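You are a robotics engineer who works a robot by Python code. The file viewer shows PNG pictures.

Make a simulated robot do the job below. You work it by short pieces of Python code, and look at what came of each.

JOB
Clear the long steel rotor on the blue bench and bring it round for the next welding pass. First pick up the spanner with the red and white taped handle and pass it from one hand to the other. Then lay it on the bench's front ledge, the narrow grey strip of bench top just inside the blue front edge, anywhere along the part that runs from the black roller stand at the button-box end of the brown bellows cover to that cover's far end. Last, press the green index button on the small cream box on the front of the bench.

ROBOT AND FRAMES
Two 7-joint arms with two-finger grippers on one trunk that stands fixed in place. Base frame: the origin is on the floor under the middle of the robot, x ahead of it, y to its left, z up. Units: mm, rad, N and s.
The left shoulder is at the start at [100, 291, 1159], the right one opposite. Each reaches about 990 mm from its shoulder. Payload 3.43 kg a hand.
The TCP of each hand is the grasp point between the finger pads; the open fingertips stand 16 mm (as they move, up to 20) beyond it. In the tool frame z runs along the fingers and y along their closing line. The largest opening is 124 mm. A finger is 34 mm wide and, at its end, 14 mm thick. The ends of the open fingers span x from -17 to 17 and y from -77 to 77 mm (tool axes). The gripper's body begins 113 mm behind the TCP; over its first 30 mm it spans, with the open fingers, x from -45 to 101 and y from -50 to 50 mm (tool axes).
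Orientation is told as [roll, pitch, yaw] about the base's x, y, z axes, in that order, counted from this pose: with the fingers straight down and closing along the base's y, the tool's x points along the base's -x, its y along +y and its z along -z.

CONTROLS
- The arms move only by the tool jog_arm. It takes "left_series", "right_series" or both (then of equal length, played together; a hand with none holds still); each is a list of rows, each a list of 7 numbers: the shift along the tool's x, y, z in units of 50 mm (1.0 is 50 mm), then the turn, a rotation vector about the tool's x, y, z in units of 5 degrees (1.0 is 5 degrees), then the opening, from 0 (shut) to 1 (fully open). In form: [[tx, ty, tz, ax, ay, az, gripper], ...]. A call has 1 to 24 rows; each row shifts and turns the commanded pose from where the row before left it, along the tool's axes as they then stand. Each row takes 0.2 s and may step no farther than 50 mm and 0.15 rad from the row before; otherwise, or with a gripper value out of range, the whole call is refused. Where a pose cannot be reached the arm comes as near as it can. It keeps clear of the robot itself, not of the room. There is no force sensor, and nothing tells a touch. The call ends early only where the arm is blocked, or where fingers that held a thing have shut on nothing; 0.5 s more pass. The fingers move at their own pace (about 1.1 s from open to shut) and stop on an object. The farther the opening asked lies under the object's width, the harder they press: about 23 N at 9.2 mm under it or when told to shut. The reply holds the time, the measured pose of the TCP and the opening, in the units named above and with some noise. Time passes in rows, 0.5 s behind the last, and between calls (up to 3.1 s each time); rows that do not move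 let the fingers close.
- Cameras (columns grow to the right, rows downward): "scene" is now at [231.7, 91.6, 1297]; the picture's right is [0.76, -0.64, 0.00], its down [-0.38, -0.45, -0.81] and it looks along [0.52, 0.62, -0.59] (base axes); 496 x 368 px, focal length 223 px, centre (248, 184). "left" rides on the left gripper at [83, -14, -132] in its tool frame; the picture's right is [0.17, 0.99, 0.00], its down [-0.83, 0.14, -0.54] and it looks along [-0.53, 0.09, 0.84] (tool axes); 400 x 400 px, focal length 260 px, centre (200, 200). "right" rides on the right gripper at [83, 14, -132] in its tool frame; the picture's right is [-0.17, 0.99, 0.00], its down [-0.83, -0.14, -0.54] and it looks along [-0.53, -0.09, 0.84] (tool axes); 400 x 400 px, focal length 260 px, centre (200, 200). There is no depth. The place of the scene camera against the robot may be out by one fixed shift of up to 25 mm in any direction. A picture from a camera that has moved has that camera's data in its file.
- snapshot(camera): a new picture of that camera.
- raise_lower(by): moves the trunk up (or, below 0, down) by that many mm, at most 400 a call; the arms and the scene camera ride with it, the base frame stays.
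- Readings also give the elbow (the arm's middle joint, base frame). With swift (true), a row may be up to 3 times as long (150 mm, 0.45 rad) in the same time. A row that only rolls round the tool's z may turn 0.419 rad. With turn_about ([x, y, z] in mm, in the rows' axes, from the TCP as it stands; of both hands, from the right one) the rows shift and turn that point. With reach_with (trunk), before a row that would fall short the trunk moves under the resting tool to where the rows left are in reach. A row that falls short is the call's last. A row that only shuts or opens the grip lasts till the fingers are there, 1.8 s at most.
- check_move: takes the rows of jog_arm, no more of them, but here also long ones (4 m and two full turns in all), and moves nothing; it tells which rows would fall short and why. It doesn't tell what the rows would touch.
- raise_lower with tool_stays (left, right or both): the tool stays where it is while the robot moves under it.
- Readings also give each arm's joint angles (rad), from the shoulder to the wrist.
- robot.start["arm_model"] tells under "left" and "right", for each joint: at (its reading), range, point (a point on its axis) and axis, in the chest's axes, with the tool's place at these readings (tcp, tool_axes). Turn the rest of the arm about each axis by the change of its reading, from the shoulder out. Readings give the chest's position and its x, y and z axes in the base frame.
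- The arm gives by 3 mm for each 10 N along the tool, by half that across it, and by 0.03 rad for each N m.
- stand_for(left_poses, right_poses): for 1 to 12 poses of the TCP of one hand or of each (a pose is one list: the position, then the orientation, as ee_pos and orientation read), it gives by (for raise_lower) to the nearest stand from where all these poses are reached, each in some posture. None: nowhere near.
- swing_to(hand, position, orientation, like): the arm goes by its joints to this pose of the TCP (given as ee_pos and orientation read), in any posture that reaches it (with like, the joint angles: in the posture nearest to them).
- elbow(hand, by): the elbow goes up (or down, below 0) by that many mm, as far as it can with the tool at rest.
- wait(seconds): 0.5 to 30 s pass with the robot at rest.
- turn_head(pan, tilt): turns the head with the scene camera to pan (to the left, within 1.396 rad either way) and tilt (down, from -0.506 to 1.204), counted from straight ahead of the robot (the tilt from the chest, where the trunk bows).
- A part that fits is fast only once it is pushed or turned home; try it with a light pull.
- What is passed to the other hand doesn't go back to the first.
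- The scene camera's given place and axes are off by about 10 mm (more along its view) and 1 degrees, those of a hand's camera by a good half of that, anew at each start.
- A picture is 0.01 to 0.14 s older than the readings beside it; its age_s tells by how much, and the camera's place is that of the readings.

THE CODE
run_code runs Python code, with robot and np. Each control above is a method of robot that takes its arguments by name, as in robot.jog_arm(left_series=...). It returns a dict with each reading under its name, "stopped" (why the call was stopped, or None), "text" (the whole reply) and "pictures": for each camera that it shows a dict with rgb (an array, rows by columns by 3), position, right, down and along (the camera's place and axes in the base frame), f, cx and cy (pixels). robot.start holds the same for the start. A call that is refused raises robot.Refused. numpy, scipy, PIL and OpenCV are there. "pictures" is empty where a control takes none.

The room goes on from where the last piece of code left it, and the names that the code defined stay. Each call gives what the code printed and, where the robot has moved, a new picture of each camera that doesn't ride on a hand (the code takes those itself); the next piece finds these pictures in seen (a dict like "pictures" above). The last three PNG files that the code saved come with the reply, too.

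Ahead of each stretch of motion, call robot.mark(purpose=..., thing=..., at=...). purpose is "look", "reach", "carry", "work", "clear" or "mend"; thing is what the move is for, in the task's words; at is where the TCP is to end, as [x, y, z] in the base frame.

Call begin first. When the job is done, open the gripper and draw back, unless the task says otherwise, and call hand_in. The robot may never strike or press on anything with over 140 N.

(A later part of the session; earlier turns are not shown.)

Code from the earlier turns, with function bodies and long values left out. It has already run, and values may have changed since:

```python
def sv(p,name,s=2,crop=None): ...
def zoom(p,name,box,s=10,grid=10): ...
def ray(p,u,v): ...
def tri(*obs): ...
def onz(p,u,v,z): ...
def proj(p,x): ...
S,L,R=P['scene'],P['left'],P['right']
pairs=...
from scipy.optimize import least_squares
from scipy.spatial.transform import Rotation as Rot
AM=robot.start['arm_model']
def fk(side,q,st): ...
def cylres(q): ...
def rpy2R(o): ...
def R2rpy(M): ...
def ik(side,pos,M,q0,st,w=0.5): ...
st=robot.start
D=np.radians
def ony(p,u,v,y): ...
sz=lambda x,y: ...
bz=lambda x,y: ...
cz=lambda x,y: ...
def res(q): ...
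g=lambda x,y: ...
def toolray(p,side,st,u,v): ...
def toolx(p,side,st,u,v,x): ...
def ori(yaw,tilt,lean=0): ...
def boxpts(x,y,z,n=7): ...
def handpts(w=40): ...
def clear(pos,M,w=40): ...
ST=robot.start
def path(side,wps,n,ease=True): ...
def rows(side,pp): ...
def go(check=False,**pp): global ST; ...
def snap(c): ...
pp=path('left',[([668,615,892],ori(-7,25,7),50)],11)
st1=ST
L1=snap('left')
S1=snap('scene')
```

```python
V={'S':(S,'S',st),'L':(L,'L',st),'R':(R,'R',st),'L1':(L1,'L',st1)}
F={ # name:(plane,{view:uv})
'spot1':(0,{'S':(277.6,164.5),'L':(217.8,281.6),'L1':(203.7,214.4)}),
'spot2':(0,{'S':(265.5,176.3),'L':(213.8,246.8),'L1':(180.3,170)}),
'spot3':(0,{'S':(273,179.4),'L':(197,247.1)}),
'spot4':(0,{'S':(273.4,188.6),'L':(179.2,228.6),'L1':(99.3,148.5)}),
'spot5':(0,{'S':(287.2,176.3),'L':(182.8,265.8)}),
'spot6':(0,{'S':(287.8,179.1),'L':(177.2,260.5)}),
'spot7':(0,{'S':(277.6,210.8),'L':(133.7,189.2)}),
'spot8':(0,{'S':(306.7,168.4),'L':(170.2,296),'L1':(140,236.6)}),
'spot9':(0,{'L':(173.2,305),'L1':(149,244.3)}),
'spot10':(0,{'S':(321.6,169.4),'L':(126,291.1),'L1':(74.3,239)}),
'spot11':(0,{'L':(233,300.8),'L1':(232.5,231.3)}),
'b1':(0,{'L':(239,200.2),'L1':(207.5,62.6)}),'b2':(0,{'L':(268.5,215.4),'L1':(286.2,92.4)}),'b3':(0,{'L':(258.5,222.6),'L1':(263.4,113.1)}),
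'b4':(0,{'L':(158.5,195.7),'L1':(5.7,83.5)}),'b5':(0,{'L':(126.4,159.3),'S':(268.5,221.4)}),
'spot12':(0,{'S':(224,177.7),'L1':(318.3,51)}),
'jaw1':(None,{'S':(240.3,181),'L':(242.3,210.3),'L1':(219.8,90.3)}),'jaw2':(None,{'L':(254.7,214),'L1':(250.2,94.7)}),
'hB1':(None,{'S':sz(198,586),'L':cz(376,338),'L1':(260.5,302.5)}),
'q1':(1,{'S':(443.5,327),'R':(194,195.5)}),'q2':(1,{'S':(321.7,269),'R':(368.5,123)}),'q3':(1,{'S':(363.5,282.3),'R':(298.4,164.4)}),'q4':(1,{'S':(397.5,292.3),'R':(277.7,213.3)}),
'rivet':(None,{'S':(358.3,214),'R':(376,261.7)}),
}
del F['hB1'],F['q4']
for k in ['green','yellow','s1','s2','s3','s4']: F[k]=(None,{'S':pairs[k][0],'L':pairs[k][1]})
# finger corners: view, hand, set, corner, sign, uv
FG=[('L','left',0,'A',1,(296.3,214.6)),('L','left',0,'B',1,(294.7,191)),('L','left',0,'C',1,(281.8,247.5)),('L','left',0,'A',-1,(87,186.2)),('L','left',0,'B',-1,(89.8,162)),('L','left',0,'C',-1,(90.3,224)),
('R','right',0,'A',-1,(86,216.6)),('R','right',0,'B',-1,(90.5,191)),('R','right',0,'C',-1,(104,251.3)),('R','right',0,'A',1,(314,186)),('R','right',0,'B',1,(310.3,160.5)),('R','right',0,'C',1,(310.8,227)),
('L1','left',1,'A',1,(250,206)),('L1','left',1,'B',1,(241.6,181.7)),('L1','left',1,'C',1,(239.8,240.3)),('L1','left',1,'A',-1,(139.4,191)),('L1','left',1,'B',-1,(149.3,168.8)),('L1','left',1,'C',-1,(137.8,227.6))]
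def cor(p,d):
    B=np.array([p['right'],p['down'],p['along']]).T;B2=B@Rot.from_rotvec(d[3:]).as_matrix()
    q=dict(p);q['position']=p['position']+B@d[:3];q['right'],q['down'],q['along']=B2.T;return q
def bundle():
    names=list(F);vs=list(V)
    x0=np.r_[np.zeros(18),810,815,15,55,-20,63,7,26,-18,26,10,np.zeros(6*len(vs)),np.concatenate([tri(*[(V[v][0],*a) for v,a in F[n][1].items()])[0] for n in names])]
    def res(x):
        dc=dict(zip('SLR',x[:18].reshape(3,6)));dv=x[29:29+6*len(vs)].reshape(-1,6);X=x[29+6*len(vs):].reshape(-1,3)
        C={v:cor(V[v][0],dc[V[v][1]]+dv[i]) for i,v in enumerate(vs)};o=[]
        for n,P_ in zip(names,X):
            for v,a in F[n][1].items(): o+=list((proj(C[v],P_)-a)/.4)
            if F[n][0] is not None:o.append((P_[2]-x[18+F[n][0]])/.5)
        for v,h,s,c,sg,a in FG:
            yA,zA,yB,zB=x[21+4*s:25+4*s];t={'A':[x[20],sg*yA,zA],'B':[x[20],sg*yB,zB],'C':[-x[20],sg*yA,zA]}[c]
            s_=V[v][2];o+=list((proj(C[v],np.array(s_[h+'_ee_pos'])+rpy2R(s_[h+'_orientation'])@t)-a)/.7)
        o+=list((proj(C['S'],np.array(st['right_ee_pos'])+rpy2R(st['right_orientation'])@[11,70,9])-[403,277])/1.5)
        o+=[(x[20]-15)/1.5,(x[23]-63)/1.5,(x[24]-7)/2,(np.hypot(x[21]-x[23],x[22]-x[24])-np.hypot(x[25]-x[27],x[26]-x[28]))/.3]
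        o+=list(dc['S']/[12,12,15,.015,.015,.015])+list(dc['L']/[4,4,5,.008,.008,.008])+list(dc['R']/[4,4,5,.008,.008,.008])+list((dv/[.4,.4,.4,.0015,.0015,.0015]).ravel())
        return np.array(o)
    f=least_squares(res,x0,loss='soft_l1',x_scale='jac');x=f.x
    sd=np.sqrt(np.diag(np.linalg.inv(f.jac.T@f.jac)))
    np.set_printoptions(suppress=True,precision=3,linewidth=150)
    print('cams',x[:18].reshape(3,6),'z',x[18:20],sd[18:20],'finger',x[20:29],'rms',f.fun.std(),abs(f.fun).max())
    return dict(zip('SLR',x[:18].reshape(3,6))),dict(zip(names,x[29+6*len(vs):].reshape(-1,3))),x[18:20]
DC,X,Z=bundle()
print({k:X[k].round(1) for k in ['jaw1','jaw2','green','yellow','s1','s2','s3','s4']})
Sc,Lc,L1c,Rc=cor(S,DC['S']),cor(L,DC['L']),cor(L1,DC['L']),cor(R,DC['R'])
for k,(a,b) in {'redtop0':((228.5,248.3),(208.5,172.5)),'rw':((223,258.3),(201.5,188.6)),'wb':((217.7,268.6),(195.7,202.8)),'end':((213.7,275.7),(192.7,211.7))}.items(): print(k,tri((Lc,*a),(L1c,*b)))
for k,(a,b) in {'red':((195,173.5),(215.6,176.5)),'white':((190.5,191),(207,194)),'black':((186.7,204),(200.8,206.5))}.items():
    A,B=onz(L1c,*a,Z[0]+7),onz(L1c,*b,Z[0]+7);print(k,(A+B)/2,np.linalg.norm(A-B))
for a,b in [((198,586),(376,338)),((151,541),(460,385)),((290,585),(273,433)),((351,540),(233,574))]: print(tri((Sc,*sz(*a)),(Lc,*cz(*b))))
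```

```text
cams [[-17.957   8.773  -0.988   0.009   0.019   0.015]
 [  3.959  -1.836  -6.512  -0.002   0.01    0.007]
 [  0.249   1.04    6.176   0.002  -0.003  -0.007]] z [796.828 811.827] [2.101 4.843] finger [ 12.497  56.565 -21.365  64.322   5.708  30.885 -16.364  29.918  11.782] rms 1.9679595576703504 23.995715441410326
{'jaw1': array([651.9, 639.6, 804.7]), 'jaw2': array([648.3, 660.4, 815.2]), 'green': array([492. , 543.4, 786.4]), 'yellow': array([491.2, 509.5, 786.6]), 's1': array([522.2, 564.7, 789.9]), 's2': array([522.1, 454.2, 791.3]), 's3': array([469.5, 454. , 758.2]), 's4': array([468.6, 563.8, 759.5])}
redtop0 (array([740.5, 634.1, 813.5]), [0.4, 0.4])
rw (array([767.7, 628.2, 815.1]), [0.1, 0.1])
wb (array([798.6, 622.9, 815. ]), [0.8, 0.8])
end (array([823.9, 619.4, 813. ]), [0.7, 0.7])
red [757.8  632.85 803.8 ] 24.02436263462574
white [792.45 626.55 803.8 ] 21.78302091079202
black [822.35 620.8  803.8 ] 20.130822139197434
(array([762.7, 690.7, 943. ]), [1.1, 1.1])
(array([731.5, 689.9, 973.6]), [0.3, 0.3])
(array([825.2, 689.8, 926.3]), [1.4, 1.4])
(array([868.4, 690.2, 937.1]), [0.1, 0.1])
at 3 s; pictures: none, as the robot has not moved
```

```python
def resid():
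    for n in F:
        print(n,{v:(proj(cor(V[v][0],DC[V[v][1]]),X[n])-a).round(1).tolist() for v,a in F[n][1].items()},X[n].round(1))
resid()
for n in F:
    if 'L' in F[n][1] and 'L1' in F[n][1]: print(n,tri((L,*F[n][1]['L']),(L1,*F[n][1]['L1'])))
for p,s_ in [(L,st),(L1,st1)]:
    M=rpy2R(s_['left_orientation']);print(M.T@(p['position']-s_['left_ee_pos']),M.T@p['along'],M.T@p['right'])
```

```text
spot1 {'S': [0.0, -0.1], 'L': [-0.3, 0.1], 'L1': [0.8, -0.1]} [861.1 637.2 796.8]
spot2 {'S': [0.0, -0.0], 'L': [-0.5, 0.1], 'L1': [1.1, -0.1]} [756.4 606.7 796.9]
spot3 {'S': [-0.1, -0.0], 'L': [-0.4, 0.1]} [762.7 572.3 796.8]
spot4 {'S': [-0.1, 0.1], 'L': [-0.4, 0.2], 'L1': [1.2, -0.1]} [719.6 529.7 796.8]
spot5 {'S': [0.0, -0.2], 'L': [-0.4, 0.1]} [822.1 550.2 796.8]
spot6 {'S': [-0.1, -0.2], 'L': [-0.5, 0.1]} [808.1 536.  796.8]
spot7 {'S': [0.1, -0.0], 'L': [-0.4, 0.1]} [642.6 438.  796.8]
spot8 {'S': [0.1, -0.1], 'L': [-0.2, 0.1], 'L1': [0.6, -0.1]} [929.4 534.3 796.8]
spot9 {'L': [-0.4, 0.2], 'L1': [0.7, -0.2]} [963.3 544.8 796.9]
spot10 {'S': [6.8, 9.6], 'L': [0.1, 0.0], 'L1': [0.8, -0.1]} [926.8 429.7 797. ]
spot11 {'L': [-0.4, 0.1], 'L1': [0.8, -0.1]} [924.4 688.4 796.8]
b1 {'L': [-0.6, -0.0], 'L1': [1.7, -0.1]} [635.  630.  796.9]
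b2 {'L': [-0.3, 0.1], 'L1': [1.4, -0.1]} [660.1 695.3 796.8]
b3 {'L': [-0.3, 0.3], 'L1': [1.3, -0.2]} [680.4 681.4 796.8]
b4 {'L': [-0.2, 0.4], 'L1': [1.5, -0.1]} [649.9 483.2 796.7]
b5 {'L': [-0.5, 0.1], 'S': [0.1, -0.1]} [586.2 424.2 796.8]
spot12 {'S': [0.2, 0.0], 'L1': [1.7, -0.2]} [627.  707.8 796.8]
jaw1 {'S': [-0.2, 0.1], 'L': [-0.5, 0.3], 'L1': [1.5, -0.2]} [651.9 639.6 804.7]
jaw2 {'L': [-0.5, -0.1], 'L1': [1.6, -0.1]} [648.3 660.4 815.2]
q1 {'S': [-0.1, -0.0], 'R': [-0.1, -0.0]} [623.9 -10.5 811.8]
q2 {'S': [0.0, 0.2], 'R': [0.0, 0.0]} [555.5 217.9 811.8]
q3 {'S': [0.0, -0.0], 'R': [-0.1, -0.0]} [597.9 135.7 811.8]
rivet {'S': [0.1, -0.2], 'R': [-0.1, -0.1]} [747.6 237.  859.5]
green {'S': [0.1, -0.0], 'L': [-0.5, 0.1]} [492.  543.4 786.4]
yellow {'S': [0.0, -0.0], 'L': [-0.5, 0.1]} [491.2 509.5 786.6]
s1 {'S': [0.1, -0.1], 'L': [-0.5, 0.1]} [522.2 564.7 789.9]
s2 {'S': [-0.0, 0.0], 'L': [-0.5, 0.1]} [522.1 454.2 791.3]
s3 {'S': [-0.0, -0.0], 'L': [-0.5, 0.1]} [469.5 454.  758.2]
s4 {'S': [-0.2, 0.0], 'L': [-0.5, 0.2]} [468.6 563.8 759.5]
spot1 (array([855.9, 627.4, 800. ]), [0.4, 0.4])
spot2 (array([754.3, 598.2, 800.2]), [0.9, 0.9])
spot4 (array([722.3, 522.5, 796.8]), [1.2, 1.2])
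spot8 (array([927.2, 526.7, 798.1]), [0.5, 0.5])
spot9 (array([957.6, 537.3, 799.6]), [0.2, 0.2])
spot10 (array([926.9, 422.7, 798.2]), [0.6, 0.6])
spot11 (array([916.7, 676.8, 799.9]), [0.2, 0.2])
b1 (array([641.5, 622.8, 791.8]), [1.3, 1.3])
b2 (array([621.2, 658.7, 856.8]), [0.3, 0.3])
b3 (array([665.3, 663.1, 819.1]), [1.0, 1.0])
b4 (array([654.6, 475.7, 795. ]), [1.3, 1.3])
jaw1 (array([654.2, 631.1, 805.2]), [1.7, 1.7])
jaw2 (array([645.4, 649. , 823.7]), [1.1, 1.1])
[  81.4    -13.967 -133.414] [-0.531  0.088  0.843] [0.167 0.986 0.002]
[  82.76   -16.283 -132.016] [-0.534  0.089  0.841] [0.166 0.986 0.001]
at 3 s; pictures: none, as the robot has not moved
```

```python
for i in range(4):
    r=robot.snapshot(camera='left');p=r['pictures']['left'];print(p['position'],p['along'],r.get('left_ee_pos'),snap('right')['position'])
print(fk('left',st1['left_joint angles'],st1)[0])
del F['spot10'][1]['S']
def fixed(p,side,s_):
    M=rpy2R(s_[side+'_orientation']);q=dict(p);q['position']=np.array(s_[side+'_ee_pos'])+M@[83,-14 if side=='left' else 14,-132];return q
def report():
    global Sc,Lc,L1c,Rc
    Sc,Lc,L1c,Rc=[cor(V[v][0],DC[V[v][1]]) for v in ['S','L','L1','R']]
    print({k:X[k].round(1) for k in ['jaw1','jaw2','green','yellow']})
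    for k,(a,b) in {'redtop0':((228.5,248.3),(208.5,172.5)),'rw':((223,258.3),(201.5,188.6)),'wb':((217.7,268.6),(195.7,202.8)),'end':((213.7,275.7),(192.7,211.7))}.items(): print(k,tri((Lc,*a),(L1c,*b)))
    for k,(a,b) in {'red0':((199.5,162),(217,165.5)),'red':((195,173.5),(215.6,176.5)),'rw':((192.7,182),(210.5,187)),'white':((190.5,191),(207,194)),'black':((186.7,204),(200.8,206.5))}.items():
        A,B=onz(L1c,*a,Z[0]+8),onz(L1c,*b,Z[0]+8);print(k,(A+B)/2,np.linalg.norm(A-B))
    for a,b in [((198,586),(376,338)),((151,541),(460,385)),((290,585),(273,433))]: print(tri((Sc,*sz(*a)),(Lc,*cz(*b))))
DC,X,Z=bundle();report()
V={'S':(S,'S',st),'L':(fixed(L,'left',st),'L',st),'R':(fixed(R,'right',st),'R',st),'L1':(fixed(L1,'left',st1),'L',st1)}
DC,X,Z=bundle();report()
```

```text
[536.2 605.2 974.5] [ 0.849  0.049 -0.526] None [ 428.4   32.5 1135.2]
[536.2 605.2 974.5] [ 0.849  0.049 -0.526] None [ 428.4   32.5 1135.2]
[536.2 605.2 974.5] [ 0.849  0.049 -0.526] None [ 428.4   32.5 1135.2]
[536.2 605.2 974.5] [ 0.849  0.049 -0.526] None [ 428.4   32.5 1135.2]
[667.68  615.129 889.642]
cams [[-18.357  10.41   -0.182   0.01    0.02    0.012]
 [  4.105  -2.027  -6.155  -0.003   0.009   0.006]
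 [  0.088   0.829   6.464   0.001  -0.002  -0.007]] z [796.347 812.674] [2.092 4.754] finger [ 12.488  56.489 -21.222  64.213   5.763  30.83  -16.213  29.854  11.84 ] rms 0.41703159913519516 2.548262612077841
{'jaw1': array([652.6, 639.6, 803.8]), 'jaw2': array([649.8, 660.8, 813.5]), 'green': array([492.6, 543.2, 785.2]), 'yellow': array([491.8, 509.3, 785.5])}
redtop0 (array([741.3, 634. , 812.9]), [0.5, 0.5])
rw (array([768.4, 628.1, 814.6]), [0.0, 0.0])
wb (array([799.3, 622.7, 814.7]), [0.7, 0.7])
end (array([824.6, 619.3, 812.6]), [0.6, 0.6])
red0 [738.2  634.75 804.3 ] 19.575750304905295
red [757.3 632.6 804.3] 23.928226010300058
rw [775.2 629.3 804.3] 23.79999999999997
white [791.75 626.35 804.3 ] 21.596759016111708
black [821.6 620.6 804.3] 19.98499437077725
(array([762.5, 690.4, 942.9]), [1.3, 1.3])
(array([731.3, 689.7, 973.4]), [0.5, 0.5])
(array([824.8, 689.4, 926.5]), [1.5, 1.5])
cams [[-19.333   9.658  -1.924   0.011   0.02    0.013]
 [  2.987  -0.475  -8.921  -0.003   0.01    0.006]
 [  0.255  -0.098   2.708   0.     -0.001  -0.006]] z [799.246 814.433] [2.176 4.752] finger [ 12.655  57.441 -21.163  65.212   6.074  30.861 -19.138  29.91    9.116] rms 0.36685439690625665 1.7842526259387426
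{'jaw1': array([651.1, 639.5, 806.6]), 'jaw2': array([648.6, 660.9, 815.7]), 'green': array([491.2, 543.2, 788. ]), 'yellow': array([490.4, 509.3, 788.2])}
redtop0 (array([742.1, 634.5, 813.4]), [1.6, 1.6])
rw (array([768.9, 628.4, 815.6]), [1.1, 1.1])
wb (array([799.6, 623. , 815.9]), [0.4, 0.4])
end (array([824.8, 619.5, 814.1]), [0.5, 0.5])
red0 [737.  635.8 807.2] 19.670282153543248
red [756.1 633.7 807.2] 23.928226010300058
rw [774.05 630.35 807.2 ] 23.93532953606452
white [790.65 627.4  807.2 ] 21.689859381747993
black [820.5  621.65 807.2 ] 20.077101384413023
(array([758.8, 688.2, 946.7]), [1.0, 1.0])
(array([727.8, 687.4, 977. ]), [0.3, 0.3])
(array([821. , 687.2, 930.3]), [1.3, 1.3])
at 3 s; pictures: none, as the robot has not moved
```

```python
def clear(pos,M,w=40):
    X_=pos+np.vstack([handpts(w),boxpts((-60,-30),(-15,15),(-190,-155),4)])@M.T
    r=np.hypot(X_[:,0]-821,X_[:,2]-1035);out=[(r-45).min()]
    for y in [696,428,165,-100]:
        out.append(np.hypot(np.maximum(r-130,0),np.maximum(abs(X_[:,1]-y)-8,0)).min())
    return np.round(out)
MG=ori(-9.5,24,7)
print(clear(np.array([752,632,823]),MG))
pp=path('left',[([743,631,838],MG,42)],7)
print([clear(*p).min() for p in pp]);go(True,left=pp)
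robot.mark(purpose='reach',thing='spanner with the red and white taped handle',at=[752,632,823])
r=go(left=pp);st2=ST
L2=snap('left');S2=snap('scene')
zoom(L2,'a.png',(0,0,400,400),3,20);zoom(S2,'b.png',(200,80,320,200),9,10);zoom(L2,'c.png',(110,130,280,270),7,10)
```

```text
[ 45.  13. 132. 395. 660.]
[np.float64(43.0), np.float64(36.0), np.float64(31.0), np.float64(25.0), np.float64(19.0), np.float64(16.0), np.float64(15.0)]
left_series max step 19.1 0.009
every row is in reach
left err [ 0.8 -0.9 -1.2] [-0.006 -0.    -0.005]
None
t: 4.5
left_ee_pos: [743.8, 630.1, 836.8]
left_orientation: [0.127, -0.417, -0.222]
left_width: 43.4
left_joint angles: [-0.504, 2.309, 0.419, 1.192, -0.487, 0.325, 1.934]
left_elbow: [353.4, 566.4, 1248.8]
right_ee_pos: [512.9, 17.7, 1002.4]
right_orientation: [0.0, -0.001, -0.001]
right_width: 124.2
right_joint angles: [2.827, -0.024, -1.89, 1.658, -1.175, 0.611, -3.009]
right_elbow: [411.6, -251.5, 1379.3]
left joints allow a turn about the tool's z of: [5.236, -1.396]
trunk travel left (down, up): [-310.0, 281.0]
chest position: [83.3, 0.5, 1171.0]
chest axes: [[0.8176, 0.0, -0.5758], [0.0, 1.0, 0.0], [0.5758, 0.0, 0.8176]]
head pan, tilt: [0.871, 0.632]
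at 4 s; pictures: scene, a.png, b.png, c.png
```

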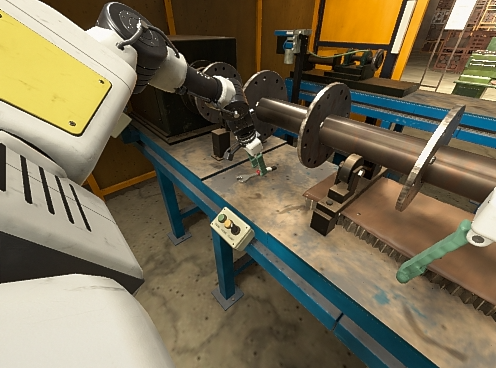

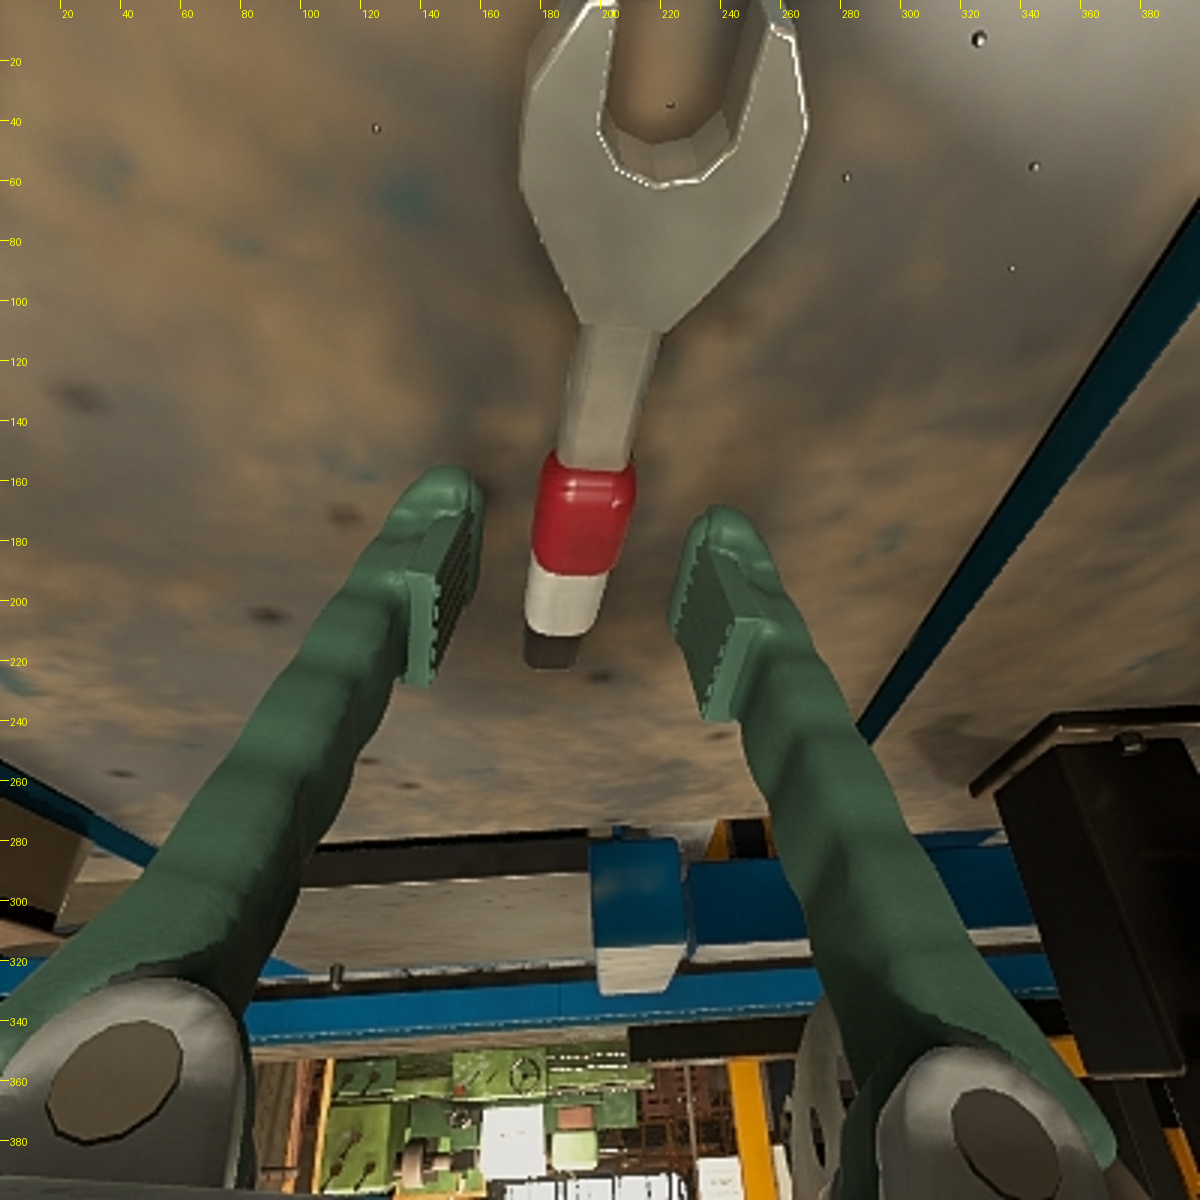

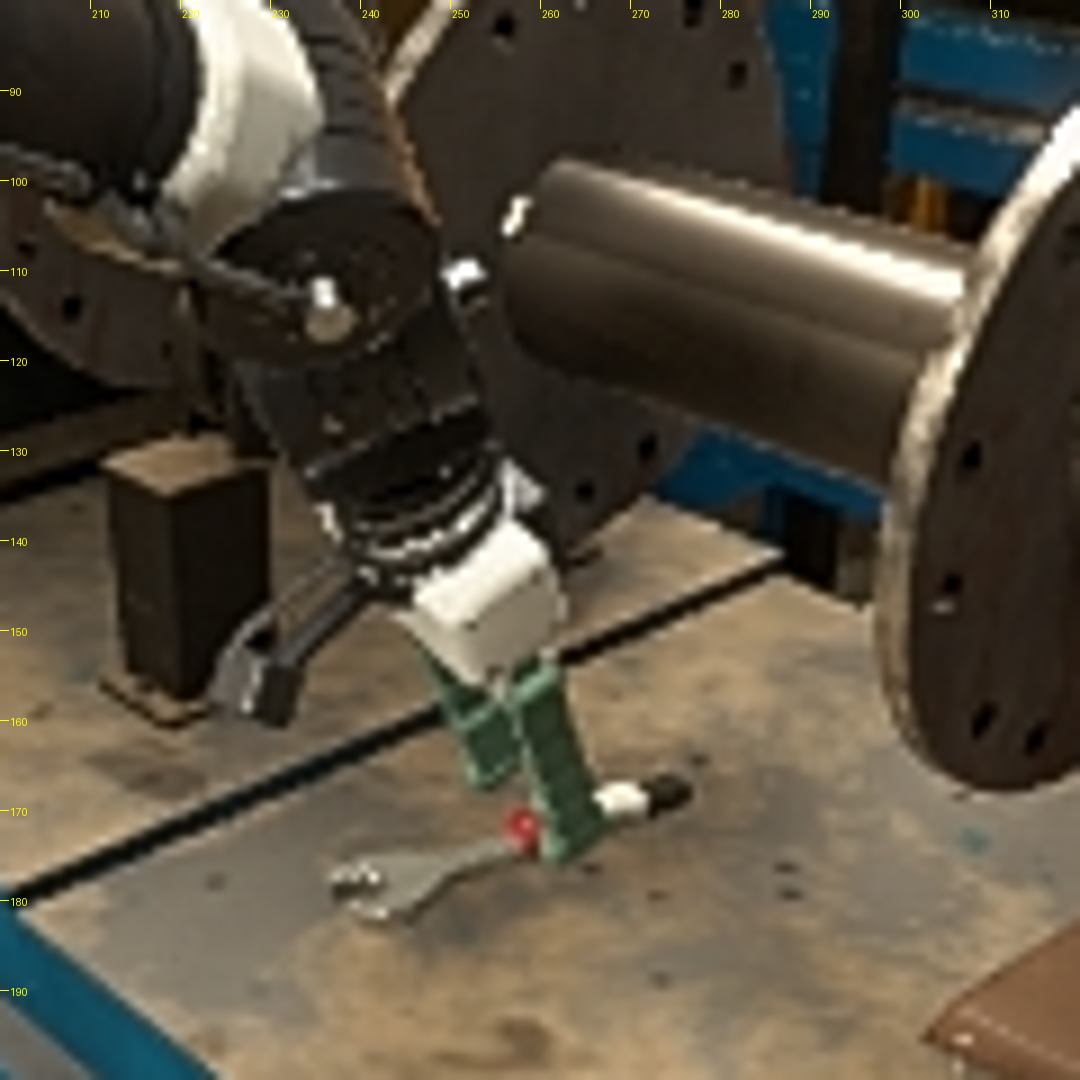

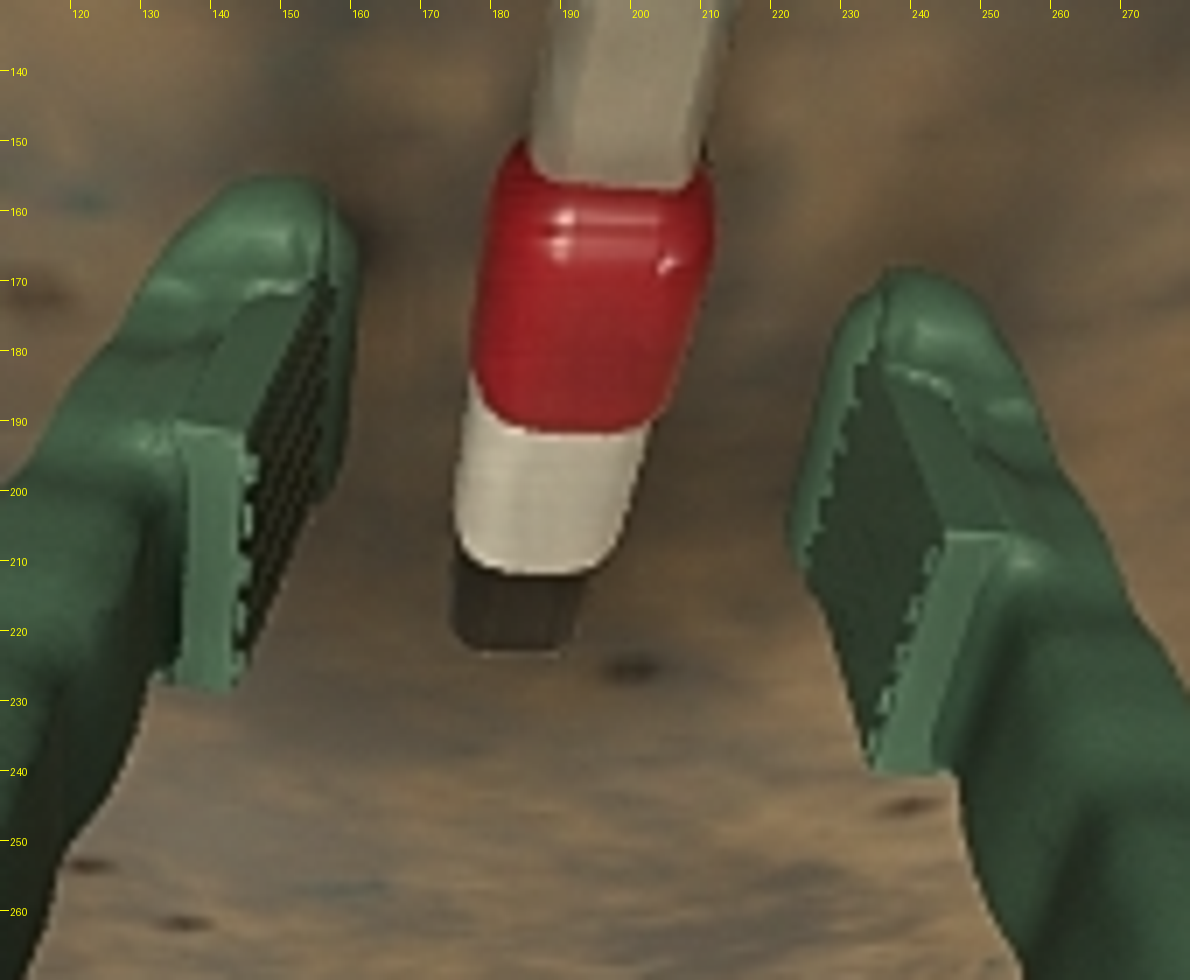

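```python
for n,a in {'spot1':(200,225.3),'spot3':(88.7,204.7),'spot8':(122,253.4),'spot9':(136.2,261.7),'spot10':(40.5,257.7),'spot11':(239.8,245),'b2':(326.3,13),'b3':(282.3,59)}.items(): F[n][1]['L2']=a
F['jaw2'][1]['L2']=(260.5,10.3)
F['b6']=(0,{'L1':(173.5,103.4),'L2':(125.4,42.7)});F['b7']=(0,{'L1':(296.4,128.4),'L2':(337.5,89.5)});F['b8']=(0,{'L1':(299,111.7),'L2':(344.7,55.5)})
M=rpy2R(st2['left_orientation']);print(M.T@(L2['position']-st2['left_ee_pos']))
V['L2']=(fixed(L2,'left',st2),'L',st2)
DC,X,Z=bundle();report()
V={'S':(S,'S',st),'L':(L,'L',st),'R':(R,'R',st),'L1':(L1,'L',st1),'L2':(L2,'L',st2)}
DC,X,Z=bundle();report()
```

```text
[  81.733  -13.168 -132.895]
cams [[-18.931   9.427  -1.326   0.01    0.02    0.013]
 [  3.547  -0.034  -8.223  -0.003   0.008   0.006]
 [  0.413   0.135   3.354   0.001  -0.002  -0.007]] z [798.514 813.777] [2.196 4.811] finger [ 12.595  57.106 -21.312  64.893   5.907  30.887 -18.083  29.943  10.186] rms 3.888368987123347 56.37224965071724
{'jaw1': array([651.8, 639.4, 805. ]), 'jaw2': array([652.2, 662.1, 810.3]), 'green': array([491.4, 542.8, 787.3]), 'yellow': array([490.6, 508.9, 787.6])}
redtop0 (array([742.4, 634.3, 813.5]), [1.9, 1.9])
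rw (array([769.1, 628.2, 815.6]), [1.4, 1.4])
wb (array([799.7, 622.8, 816. ]), [0.6, 0.6])
end (array([824.9, 619.3, 814.1]), [0.7, 0.7])
red0 [738.5 636.  806.5] 19.67028215354314
red [757.65 633.85 806.5 ] 23.997083156083804
rw [775.65 630.45 806.5 ] 23.935329536064465
white [792.25 627.55 806.5 ] 21.78302091079206
black [822.3 621.7 806.5] 20.16928357676598
(array([760.1, 688.5, 945.4]), [1.2, 1.2])
(array([729.1, 687.8, 975.7]), [0.5, 0.5])
(array([822.2, 687.4, 928.9]), [1.5, 1.5])
cams [[-18.324  10.247  -0.014   0.01    0.021   0.013]
 [  3.915  -2.016  -5.869  -0.004   0.009   0.006]
 [  0.132   0.835   6.734   0.001  -0.002  -0.006]] z [796.37  812.272] [1.905 4.733] finger [ 12.465  56.372 -21.229  64.084   5.71   30.792 -16.046  29.82   11.962] rms 3.893546645955237 56.42282143562106
{'jaw1': array([653.1, 639.7, 803.4]), 'jaw2': array([654. , 662.7, 807.8]), 'green': array([492.8, 543.2, 785.2]), 'yellow': array([492. , 509.2, 785.5])}
redtop0 (array([742.1, 633.8, 812.6]), [0.5, 0.5])
rw (array([769.1, 627.9, 814.4]), [0.0, 0.0])
wb (array([800. , 622.5, 814.5]), [0.8, 0.8])
end (array([825.3, 619. , 812.5]), [0.7, 0.7])
red0 [738.55 634.5  804.4 ] 19.703045449878974
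red [757.6 632.4 804.4] 23.928226010300058
rw [775.6 629.  804.4] 23.800000000000022
white [792.15 626.1  804.4 ] 21.689859381747993
black [822.   620.35 804.4 ] 20.077101384413023
(array([762.8, 690.1, 943. ]), [1.3, 1.3])
(array([731.6, 689.3, 973.4]), [0.6, 0.6])
(array([825.1, 689. , 926.5]), [1.6, 1.6])
at 4 s; pictures: none, as the robot has not moved
```

```python
del F['spot3'][1]['L2']
pg=np.array([750.5,632.3,823.])
pp=path('left',[(pg,MG,36)],3)
pp+=[(pg,MG,36),(pg,MG,0),(pg,MG,0)]
r=go(left=pp);st3=ST
L3=snap('left');S3=snap('scene')
zoom(L3,'a.png',(0,0,400,400),3,20);zoom(S3,'b.png',(200,80,320,200),9,10)
```

```text
left err [1.9 0.7 0.3] [-0.008  0.001 -0.003]
None
t: 6.0
left_ee_pos: [752.4, 633.0, 823.3]
left_orientation: [0.125, -0.416, -0.22]
left_width: 23.2
left_joint angles: [-0.562, 2.327, 0.435, 1.136, -0.459, 0.342, 1.937]
left_elbow: [364.9, 564.0, 1241.2]
right_ee_pos: [512.9, 17.8, 1002.3]
right_orientation: [0.0, -0.001, -0.001]
right_width: 124.2
right_joint angles: [2.827, -0.024, -1.89, 1.658, -1.175, 0.611, -3.009]
right_elbow: [411.6, -251.5, 1379.3]
left joints allow a turn about the tool's z of: [5.411, -1.571]
trunk travel left (down, up): [-310.0, 281.0]
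chest position: [83.4, 0.5, 1171.0]
chest axes: [[0.8176, 0.0, -0.5758], [0.0, 1.0, 0.0], [0.5758, 0.0, 0.8176]]
head pan, tilt: [0.871, 0.632]
at 6 s; pictures: scene, a.png, b.png
```

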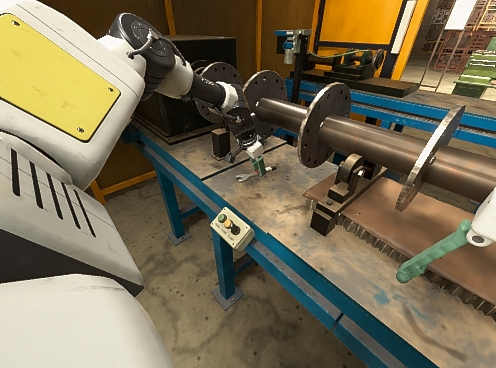

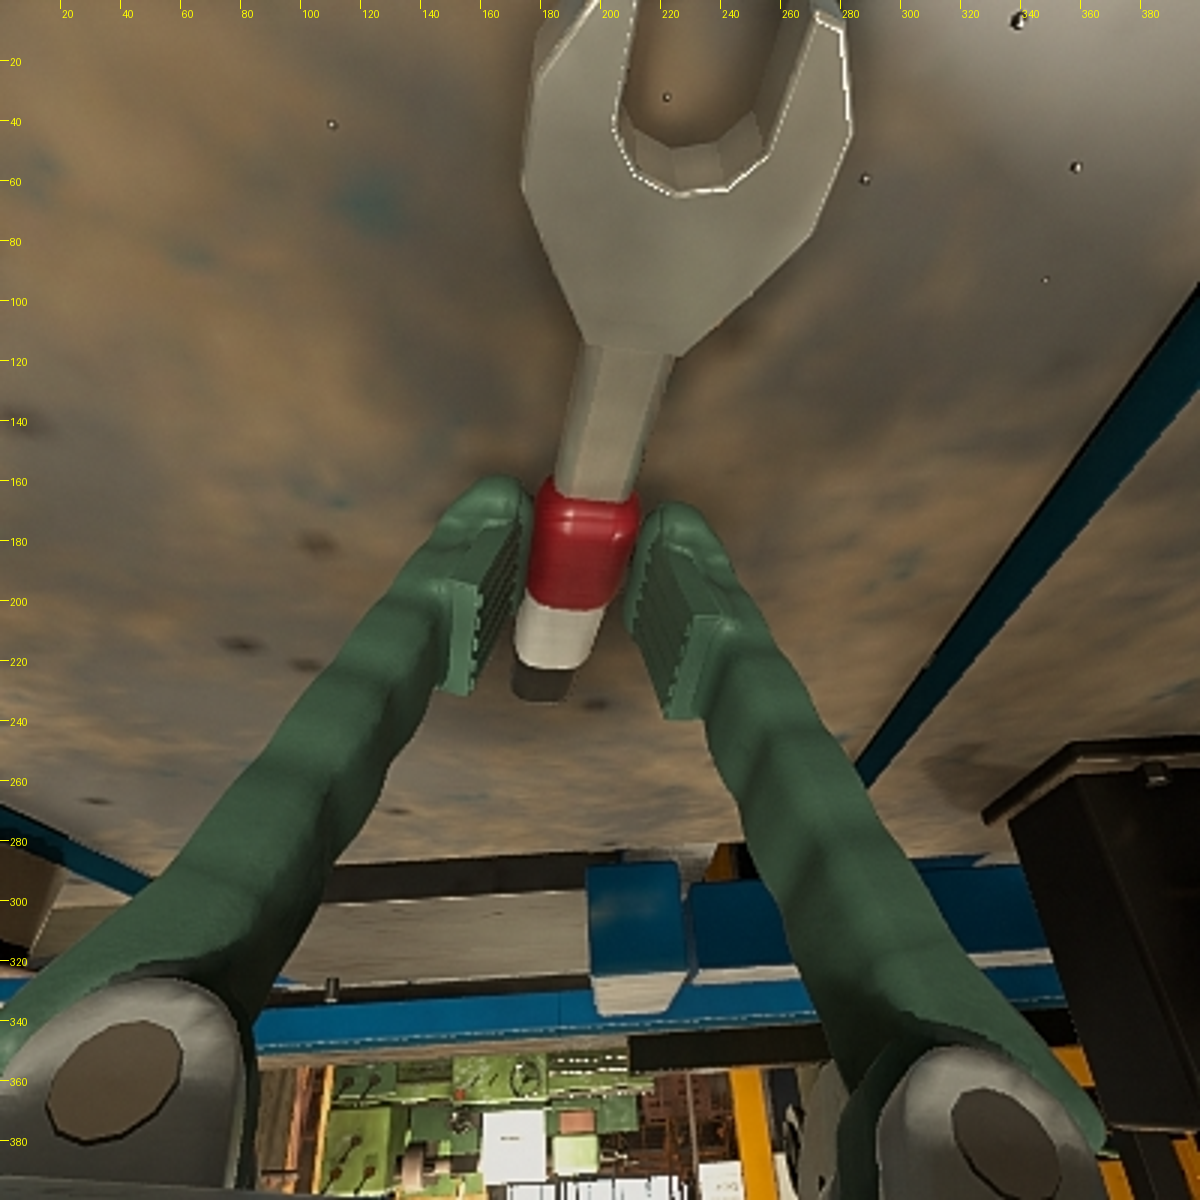

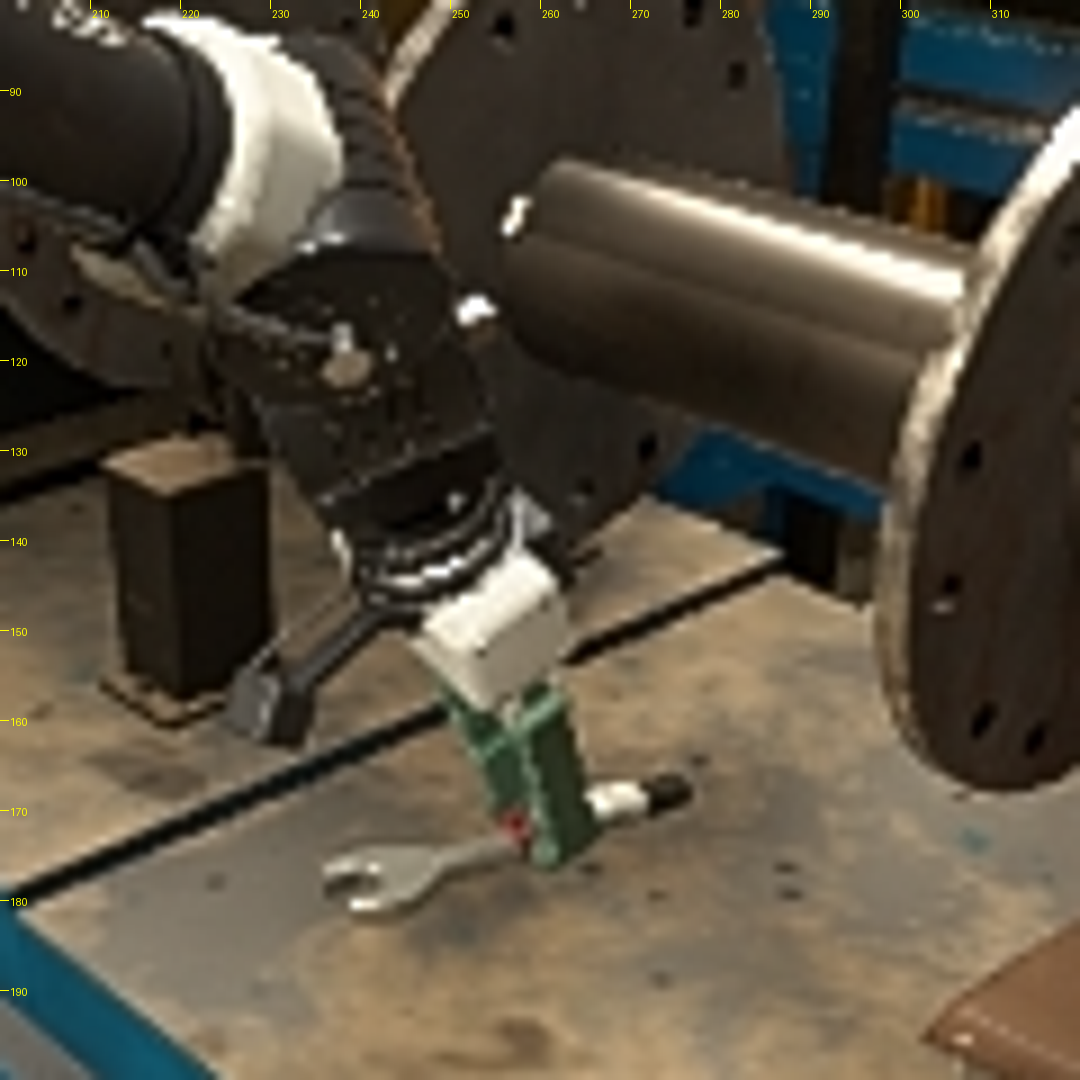

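```python
# spanner frame: columns a (head->handle end), s, n ; origin at the middle of the red tape
Sp0=Rot.from_euler('z',D(-11.5)).as_matrix();o0=np.array([756,633.5,806.5])
Ml=rpy2R(st3['left_orientation']);pl=np.array(st3['left_ee_pos'])
relM=Sp0.T@Ml;relp=Sp0.T@(pl-o0);print(relp)
relMr=np.diag([-1.,-1,1]);relpr=np.array([44,0,-10.])
def follow(side,pp,q):
    out=[]
    for p,M,w in pp:
        q,e,el=ik(side,p,M,q,ST);out.append(e)
    return q,max(out),el
for beta in [0,30,60,90]:
  for y in [100,200]:
    Sp=(Rot.from_euler('y',D(beta))*Rot.from_euler('z',D(-12))*Rot.from_euler('x',D(-90))).as_matrix();o=np.array([575,y,960.])
    pL=path('left',[([660,615,880],MG,0),(o+Sp@relp,Sp@relM,0)],16);pR=path('right',[(o+Sp@relpr,Sp@relMr,50)],12)
    print(beta,y,follow('left',pL,ST['left_joint angles']),follow('right',pR,ST['right_joint angles']),min(clear(*p).min() for p in pR))
```

```text
[-3.428 -1.208 16.8  ]
0 100 (array([-0.87,  2.16,  0.89,  1.97,  0.37,  0.41,  2.88]), np.float64(0.0), array([ 335.,  598., 1161.])) (array([ 2.33,  0.27, -2.57,  1.63,  0.95,  0.06, -3.  ]), np.float64(20.5), array([ 475., -375., 1188.])) 59.0
0 200 (array([-0.82,  1.97,  0.86,  1.88,  0.33,  0.67,  2.87]), np.float64(0.0), array([ 275.,  636., 1162.])) (array([ 2.3 ,  0.06, -2.53,  1.55,  0.93, -0.14, -3.  ]), np.float64(0.0), array([ 485., -293., 1179.])) 61.0
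30 100 (array([-1.15,  2.09,  1.41,  1.89, -0.15,  0.57,  3.  ]), np.float64(80.6), array([ 314.,  609., 1112.])) (array([ 1.82,  0.58, -1.61,  1.76,  0.01,  0.19, -3.  ]), np.float64(0.0), array([ 417., -474., 1037.])) 55.0
30 200 (array([-1.15,  1.98,  1.53,  1.74, -0.39,  0.86,  3.  ]), np.float64(55.2), array([ 279.,  632., 1123.])) (array([ 1.82,  0.34, -1.61,  1.62,  0.  ,  0.08, -2.99]), np.float64(0.0), array([ 448., -390., 1024.])) 58.0
60 100 (array([-1.15,  2.52,  1.81,  1.1 , -1.26,  1.06,  3.  ]), np.float64(109.9), array([ 426.,  490., 1103.])) (array([ 1.78,  0.57, -1.5 ,  1.75, -0.19,  0.23, -2.53]), np.float64(0.0), array([ 414., -472., 1027.])) 50.0
60 200 (array([-1.15,  2.28,  1.75,  1.24, -1.19,  1.15,  3.  ]), np.float64(77.9), array([ 369.,  564., 1112.])) (array([ 1.77,  0.34, -1.5 ,  1.61, -0.2 ,  0.13, -2.53]), np.float64(0.0), array([ 443., -388., 1013.])) 56.0
90 100 (array([-1.15,  2.57,  1.6 ,  0.92, -1.47,  1.37,  3.  ]), np.float64(109.3), array([ 434.,  474., 1095.])) (array([ 1.72,  0.56, -1.38,  1.72, -0.38,  0.31, -2.08]), np.float64(0.0), array([ 409., -467., 1011.])) 37.0
90 200 (array([-1.07,  2.47,  1.42,  0.93, -1.47,  1.49,  3.  ]), np.float64(70.3), array([ 419.,  505., 1119.])) (array([ 1.7 ,  0.32, -1.35,  1.59, -0.41,  0.2 , -2.1 ]), np.float64(0.0), array([ 436., -380.,  991.])) 27.0
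at 6 s; pictures: none, as the robot has not moved
```

```python
from scipy.optimize import minimize
qL0=np.array(ST['left_joint angles']);qR0=np.array(ST['right_joint angles'])
qLb=ik('left',np.array([484,543,800]),ori(0,32),qL0,ST)[0];qRp=ik('right',np.array([600,0,830]),ori(-90,0),qR0,ST);print(qLb,qRp);qRp=qRp[0]
lo,hi=np.array(AM['left']['range']).T
def search(Mr,rv0,qr):
    def res(x):
        qL,qR=x[:7],x[7:]
        p,M,_=fk('left',qL,ST);Sp=M@relM.T;o=p-Sp@relp
        p2,M2,_=fk('right',qR,ST)
        m=np.r_[np.minimum(qL-lo,hi-qL),np.minimum(qR-lo,hi-qR)]
        return np.r_[(p2-o-Sp@relpr)/2,100*Rot.from_matrix(M2@(Sp@Mr).T).as_rotvec(),(o-[575,180,960])/[20,120,40],15*np.maximum(.3-m,0),.4*(qL-qL0),.4*(qL-qLb),.4*(qR-qR0),.4*(qR-qRp)]
    f=least_squares(res,np.r_[rv0,qr]);p,M,_=fk('left',f.x[:7],ST);Sp=M@relM.T
    print(round(f.cost,1),f.x.round(2),'o',(p-Sp@relp).round(),'a',Sp[:,0].round(2),'n',Sp[:,2].round(2));return Sp,p-Sp@relp
A1=search(relMr,[-0.82,1.97,0.86,1.88,0.33,0.67,2.87],[1.82,0.34,-1.61,1.62,0,0.08,-2.9])
A2=search(np.eye(3),[-0.82,1.97,0.86,1.88,0.33,0.67,1.5],[1.7,0.32,-1.35,1.59,-0.41,0.2,-2.1])
```

```text
[-0.5   1.39  0.88  2.2  -0.88 -0.42  1.86] (array([ 2.39, -0.05, -1.93,  1.34, -1.26,  0.28, -1.75]), np.float64(0.0), array([ 477., -243., 1225.]))
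1.6 [-0.85  1.81  0.75  2.22  0.5   0.08  2.71  2.03 -0.1  -2.27  0.77  0.93  0.76 -2.71] o [577. 226. 958.] a [0.96 0.28 0.03] n [-0.28  0.96 -0.02]
0.9 [-0.7   1.86  0.84  2.21  0.14  0.11  1.76  1.45 -0.03 -0.82  0.9  -0.81  1.04 -2.12] o [575. 189. 961.] a [ 0.63 -0.33  0.71] n [-0.17  0.83  0.53]
at 6 s; pictures: none, as the robot has not moved
```

```python
def benchclear(pos,M,w=40):
    X_=pos+handpts(w)@M.T;out=[]
    for lo_,hi_ in [((540,-1500,0),(1100,1500,812)),((655,265,0),(950,330,915)),((645,-290,0),(950,-210,915)),((710,-900,0),(950,400,865))]:
        out.append(np.linalg.norm(np.maximum(np.maximum(np.array(lo_)-X_,X_-hi_),0),axis=1).min())
    return np.round(out)
relMr=np.eye(3)
for beta in [-50,-65,-80]:
  for g_ in [-12,-22]:
    Sp=(Rot.from_euler('y',D(beta))*Rot.from_euler('z',D(g_))*Rot.from_euler('x',D(-90))).as_matrix();o=np.array([580,170,975.])
    pL=path('left',[([660,615,880],MG,0),(o+Sp@relp,Sp@relM,0)],16);pR=path('right',[(o+Sp@relpr,Sp@relMr,50)],12)
    print(beta,g_,follow('left',pL,ST['left_joint angles']),follow('right',pR,ST['right_joint angles']),min(clear(*p).min() for p in pR),min(benchclear(*p).min() for p in pR),clear(*pL[-1]).min(),benchclear(*pL[-1]).min())
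```

```text
-50 -12 (array([-0.9 ,  2.1 ,  0.75,  1.85,  0.74,  0.62,  2.13]), np.float64(0.0), array([ 315.,  612., 1148.])) (array([ 1.35,  0.25, -0.85,  1.63, -0.5 ,  0.22, -1.62]), np.float64(0.0), array([ 370., -362.,  893.])) 0.0 37.0 93.0 46.0
-50 -22 (array([-0.82,  2.1 ,  0.8 ,  1.81,  0.51,  0.74,  2.11]), np.float64(0.0), array([ 315.,  612., 1168.])) (array([ 1.21,  0.22, -0.81,  1.68, -0.36,  0.21, -1.71]), np.float64(0.0), array([ 330., -352.,  856.])) 0.0 17.0 92.0 57.0
-65 -12 (array([-0.95,  2.14,  0.76,  1.79,  0.85,  0.66,  1.93]), np.float64(0.0), array([ 326.,  603., 1137.])) (array([ 1.4 ,  0.28, -0.94,  1.63, -0.42,  0.3 , -1.83]), np.float64(0.0), array([ 379., -374.,  907.])) 0.0 39.0 94.0 26.0
-65 -22 (array([-0.82,  2.11,  0.76,  1.8 ,  0.59,  0.73,  1.87]), np.float64(0.0), array([ 319.,  609., 1167.])) (array([ 1.25,  0.24, -0.88,  1.62, -0.32,  0.35, -1.93]), np.float64(0.0), array([ 343., -359.,  868.])) 0.0 19.0 94.0 52.0
-80 -12 (array([-1.  ,  2.18,  0.77,  1.72,  0.95,  0.72,  1.73]), np.float64(0.0), array([ 337.,  594., 1126.])) (array([ 1.46,  0.32, -1.04,  1.62, -0.33,  0.37, -2.03]), np.float64(0.0), array([ 391., -385.,  924.])) 3.0 41.0 97.0 18.0
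-80 -22 (array([-0.83,  2.14,  0.73,  1.79,  0.68,  0.72,  1.64]), np.float64(0.0), array([ 325.,  605., 1165.])) (array([ 1.32,  0.27, -0.96,  1.57, -0.27,  0.49, -2.13]), np.float64(0.0), array([ 360., -366.,  885.])) 0.0 24.0 97.0 48.0
at 6 s; pictures: none, as the robot has not moved
```

```python
SpH=(Rot.from_euler('y',D(-75))*Rot.from_euler('z',D(-17))*Rot.from_euler('x',D(-90))).as_matrix();oH=np.array([580,170,985.])
robot.mark(purpose='carry',thing='spanner, to the other hand',at=(oH+SpH@relp).round().tolist())
pp=path('left',[([735,630,845],MG,0),([645,605,895],ori(-10,25,5),0)],7)
print([clear(*p).min() for p in pp])
r=go(left=pp);st4=ST
L4=snap('left');S4=snap('scene')
zoom(L4,'a.png',(0,0,400,400),3,20);zoom(S4,'b.png',(180,80,300,200),9,10)
```

```text
[np.float64(14.0), np.float64(17.0), np.float64(22.0), np.float64(30.0), np.float64(43.0), np.float64(57.0), np.float64(64.0)]
left err [ 0.8 -0.5  0.4] [0.001 0.001 0.001]
None
t: 7.8
left_ee_pos: [645.8, 604.5, 895.4]
left_orientation: [0.097, -0.433, -0.214]
left_width: 23.2
left_joint angles: [-0.059, 2.094, 0.272, 1.648, -0.665, 0.157, 1.902]
left_elbow: [247.0, 619.4, 1298.8]
right_ee_pos: [512.9, 18.0, 1002.3]
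right_orientation: [0.0, -0.001, -0.001]
right_width: 124.2
right_joint angles: [2.829, -0.024, -1.888, 1.658, -1.175, 0.613, -3.011]
right_elbow: [411.6, -251.5, 1379.3]
left joints allow a turn about the tool's z of: [5.236, -1.222]
trunk travel left (down, up): [-310.0, 281.0]
chest position: [83.5, 0.7, 1170.4]
chest axes: [[0.8173, -0.0001, -0.5763], [0.0, 1.0, -0.0001], [0.5763, 0.0001, 0.8173]]
head pan, tilt: [0.871, 0.632]
at 8 s; pictures: scene, a.png, b.png
```

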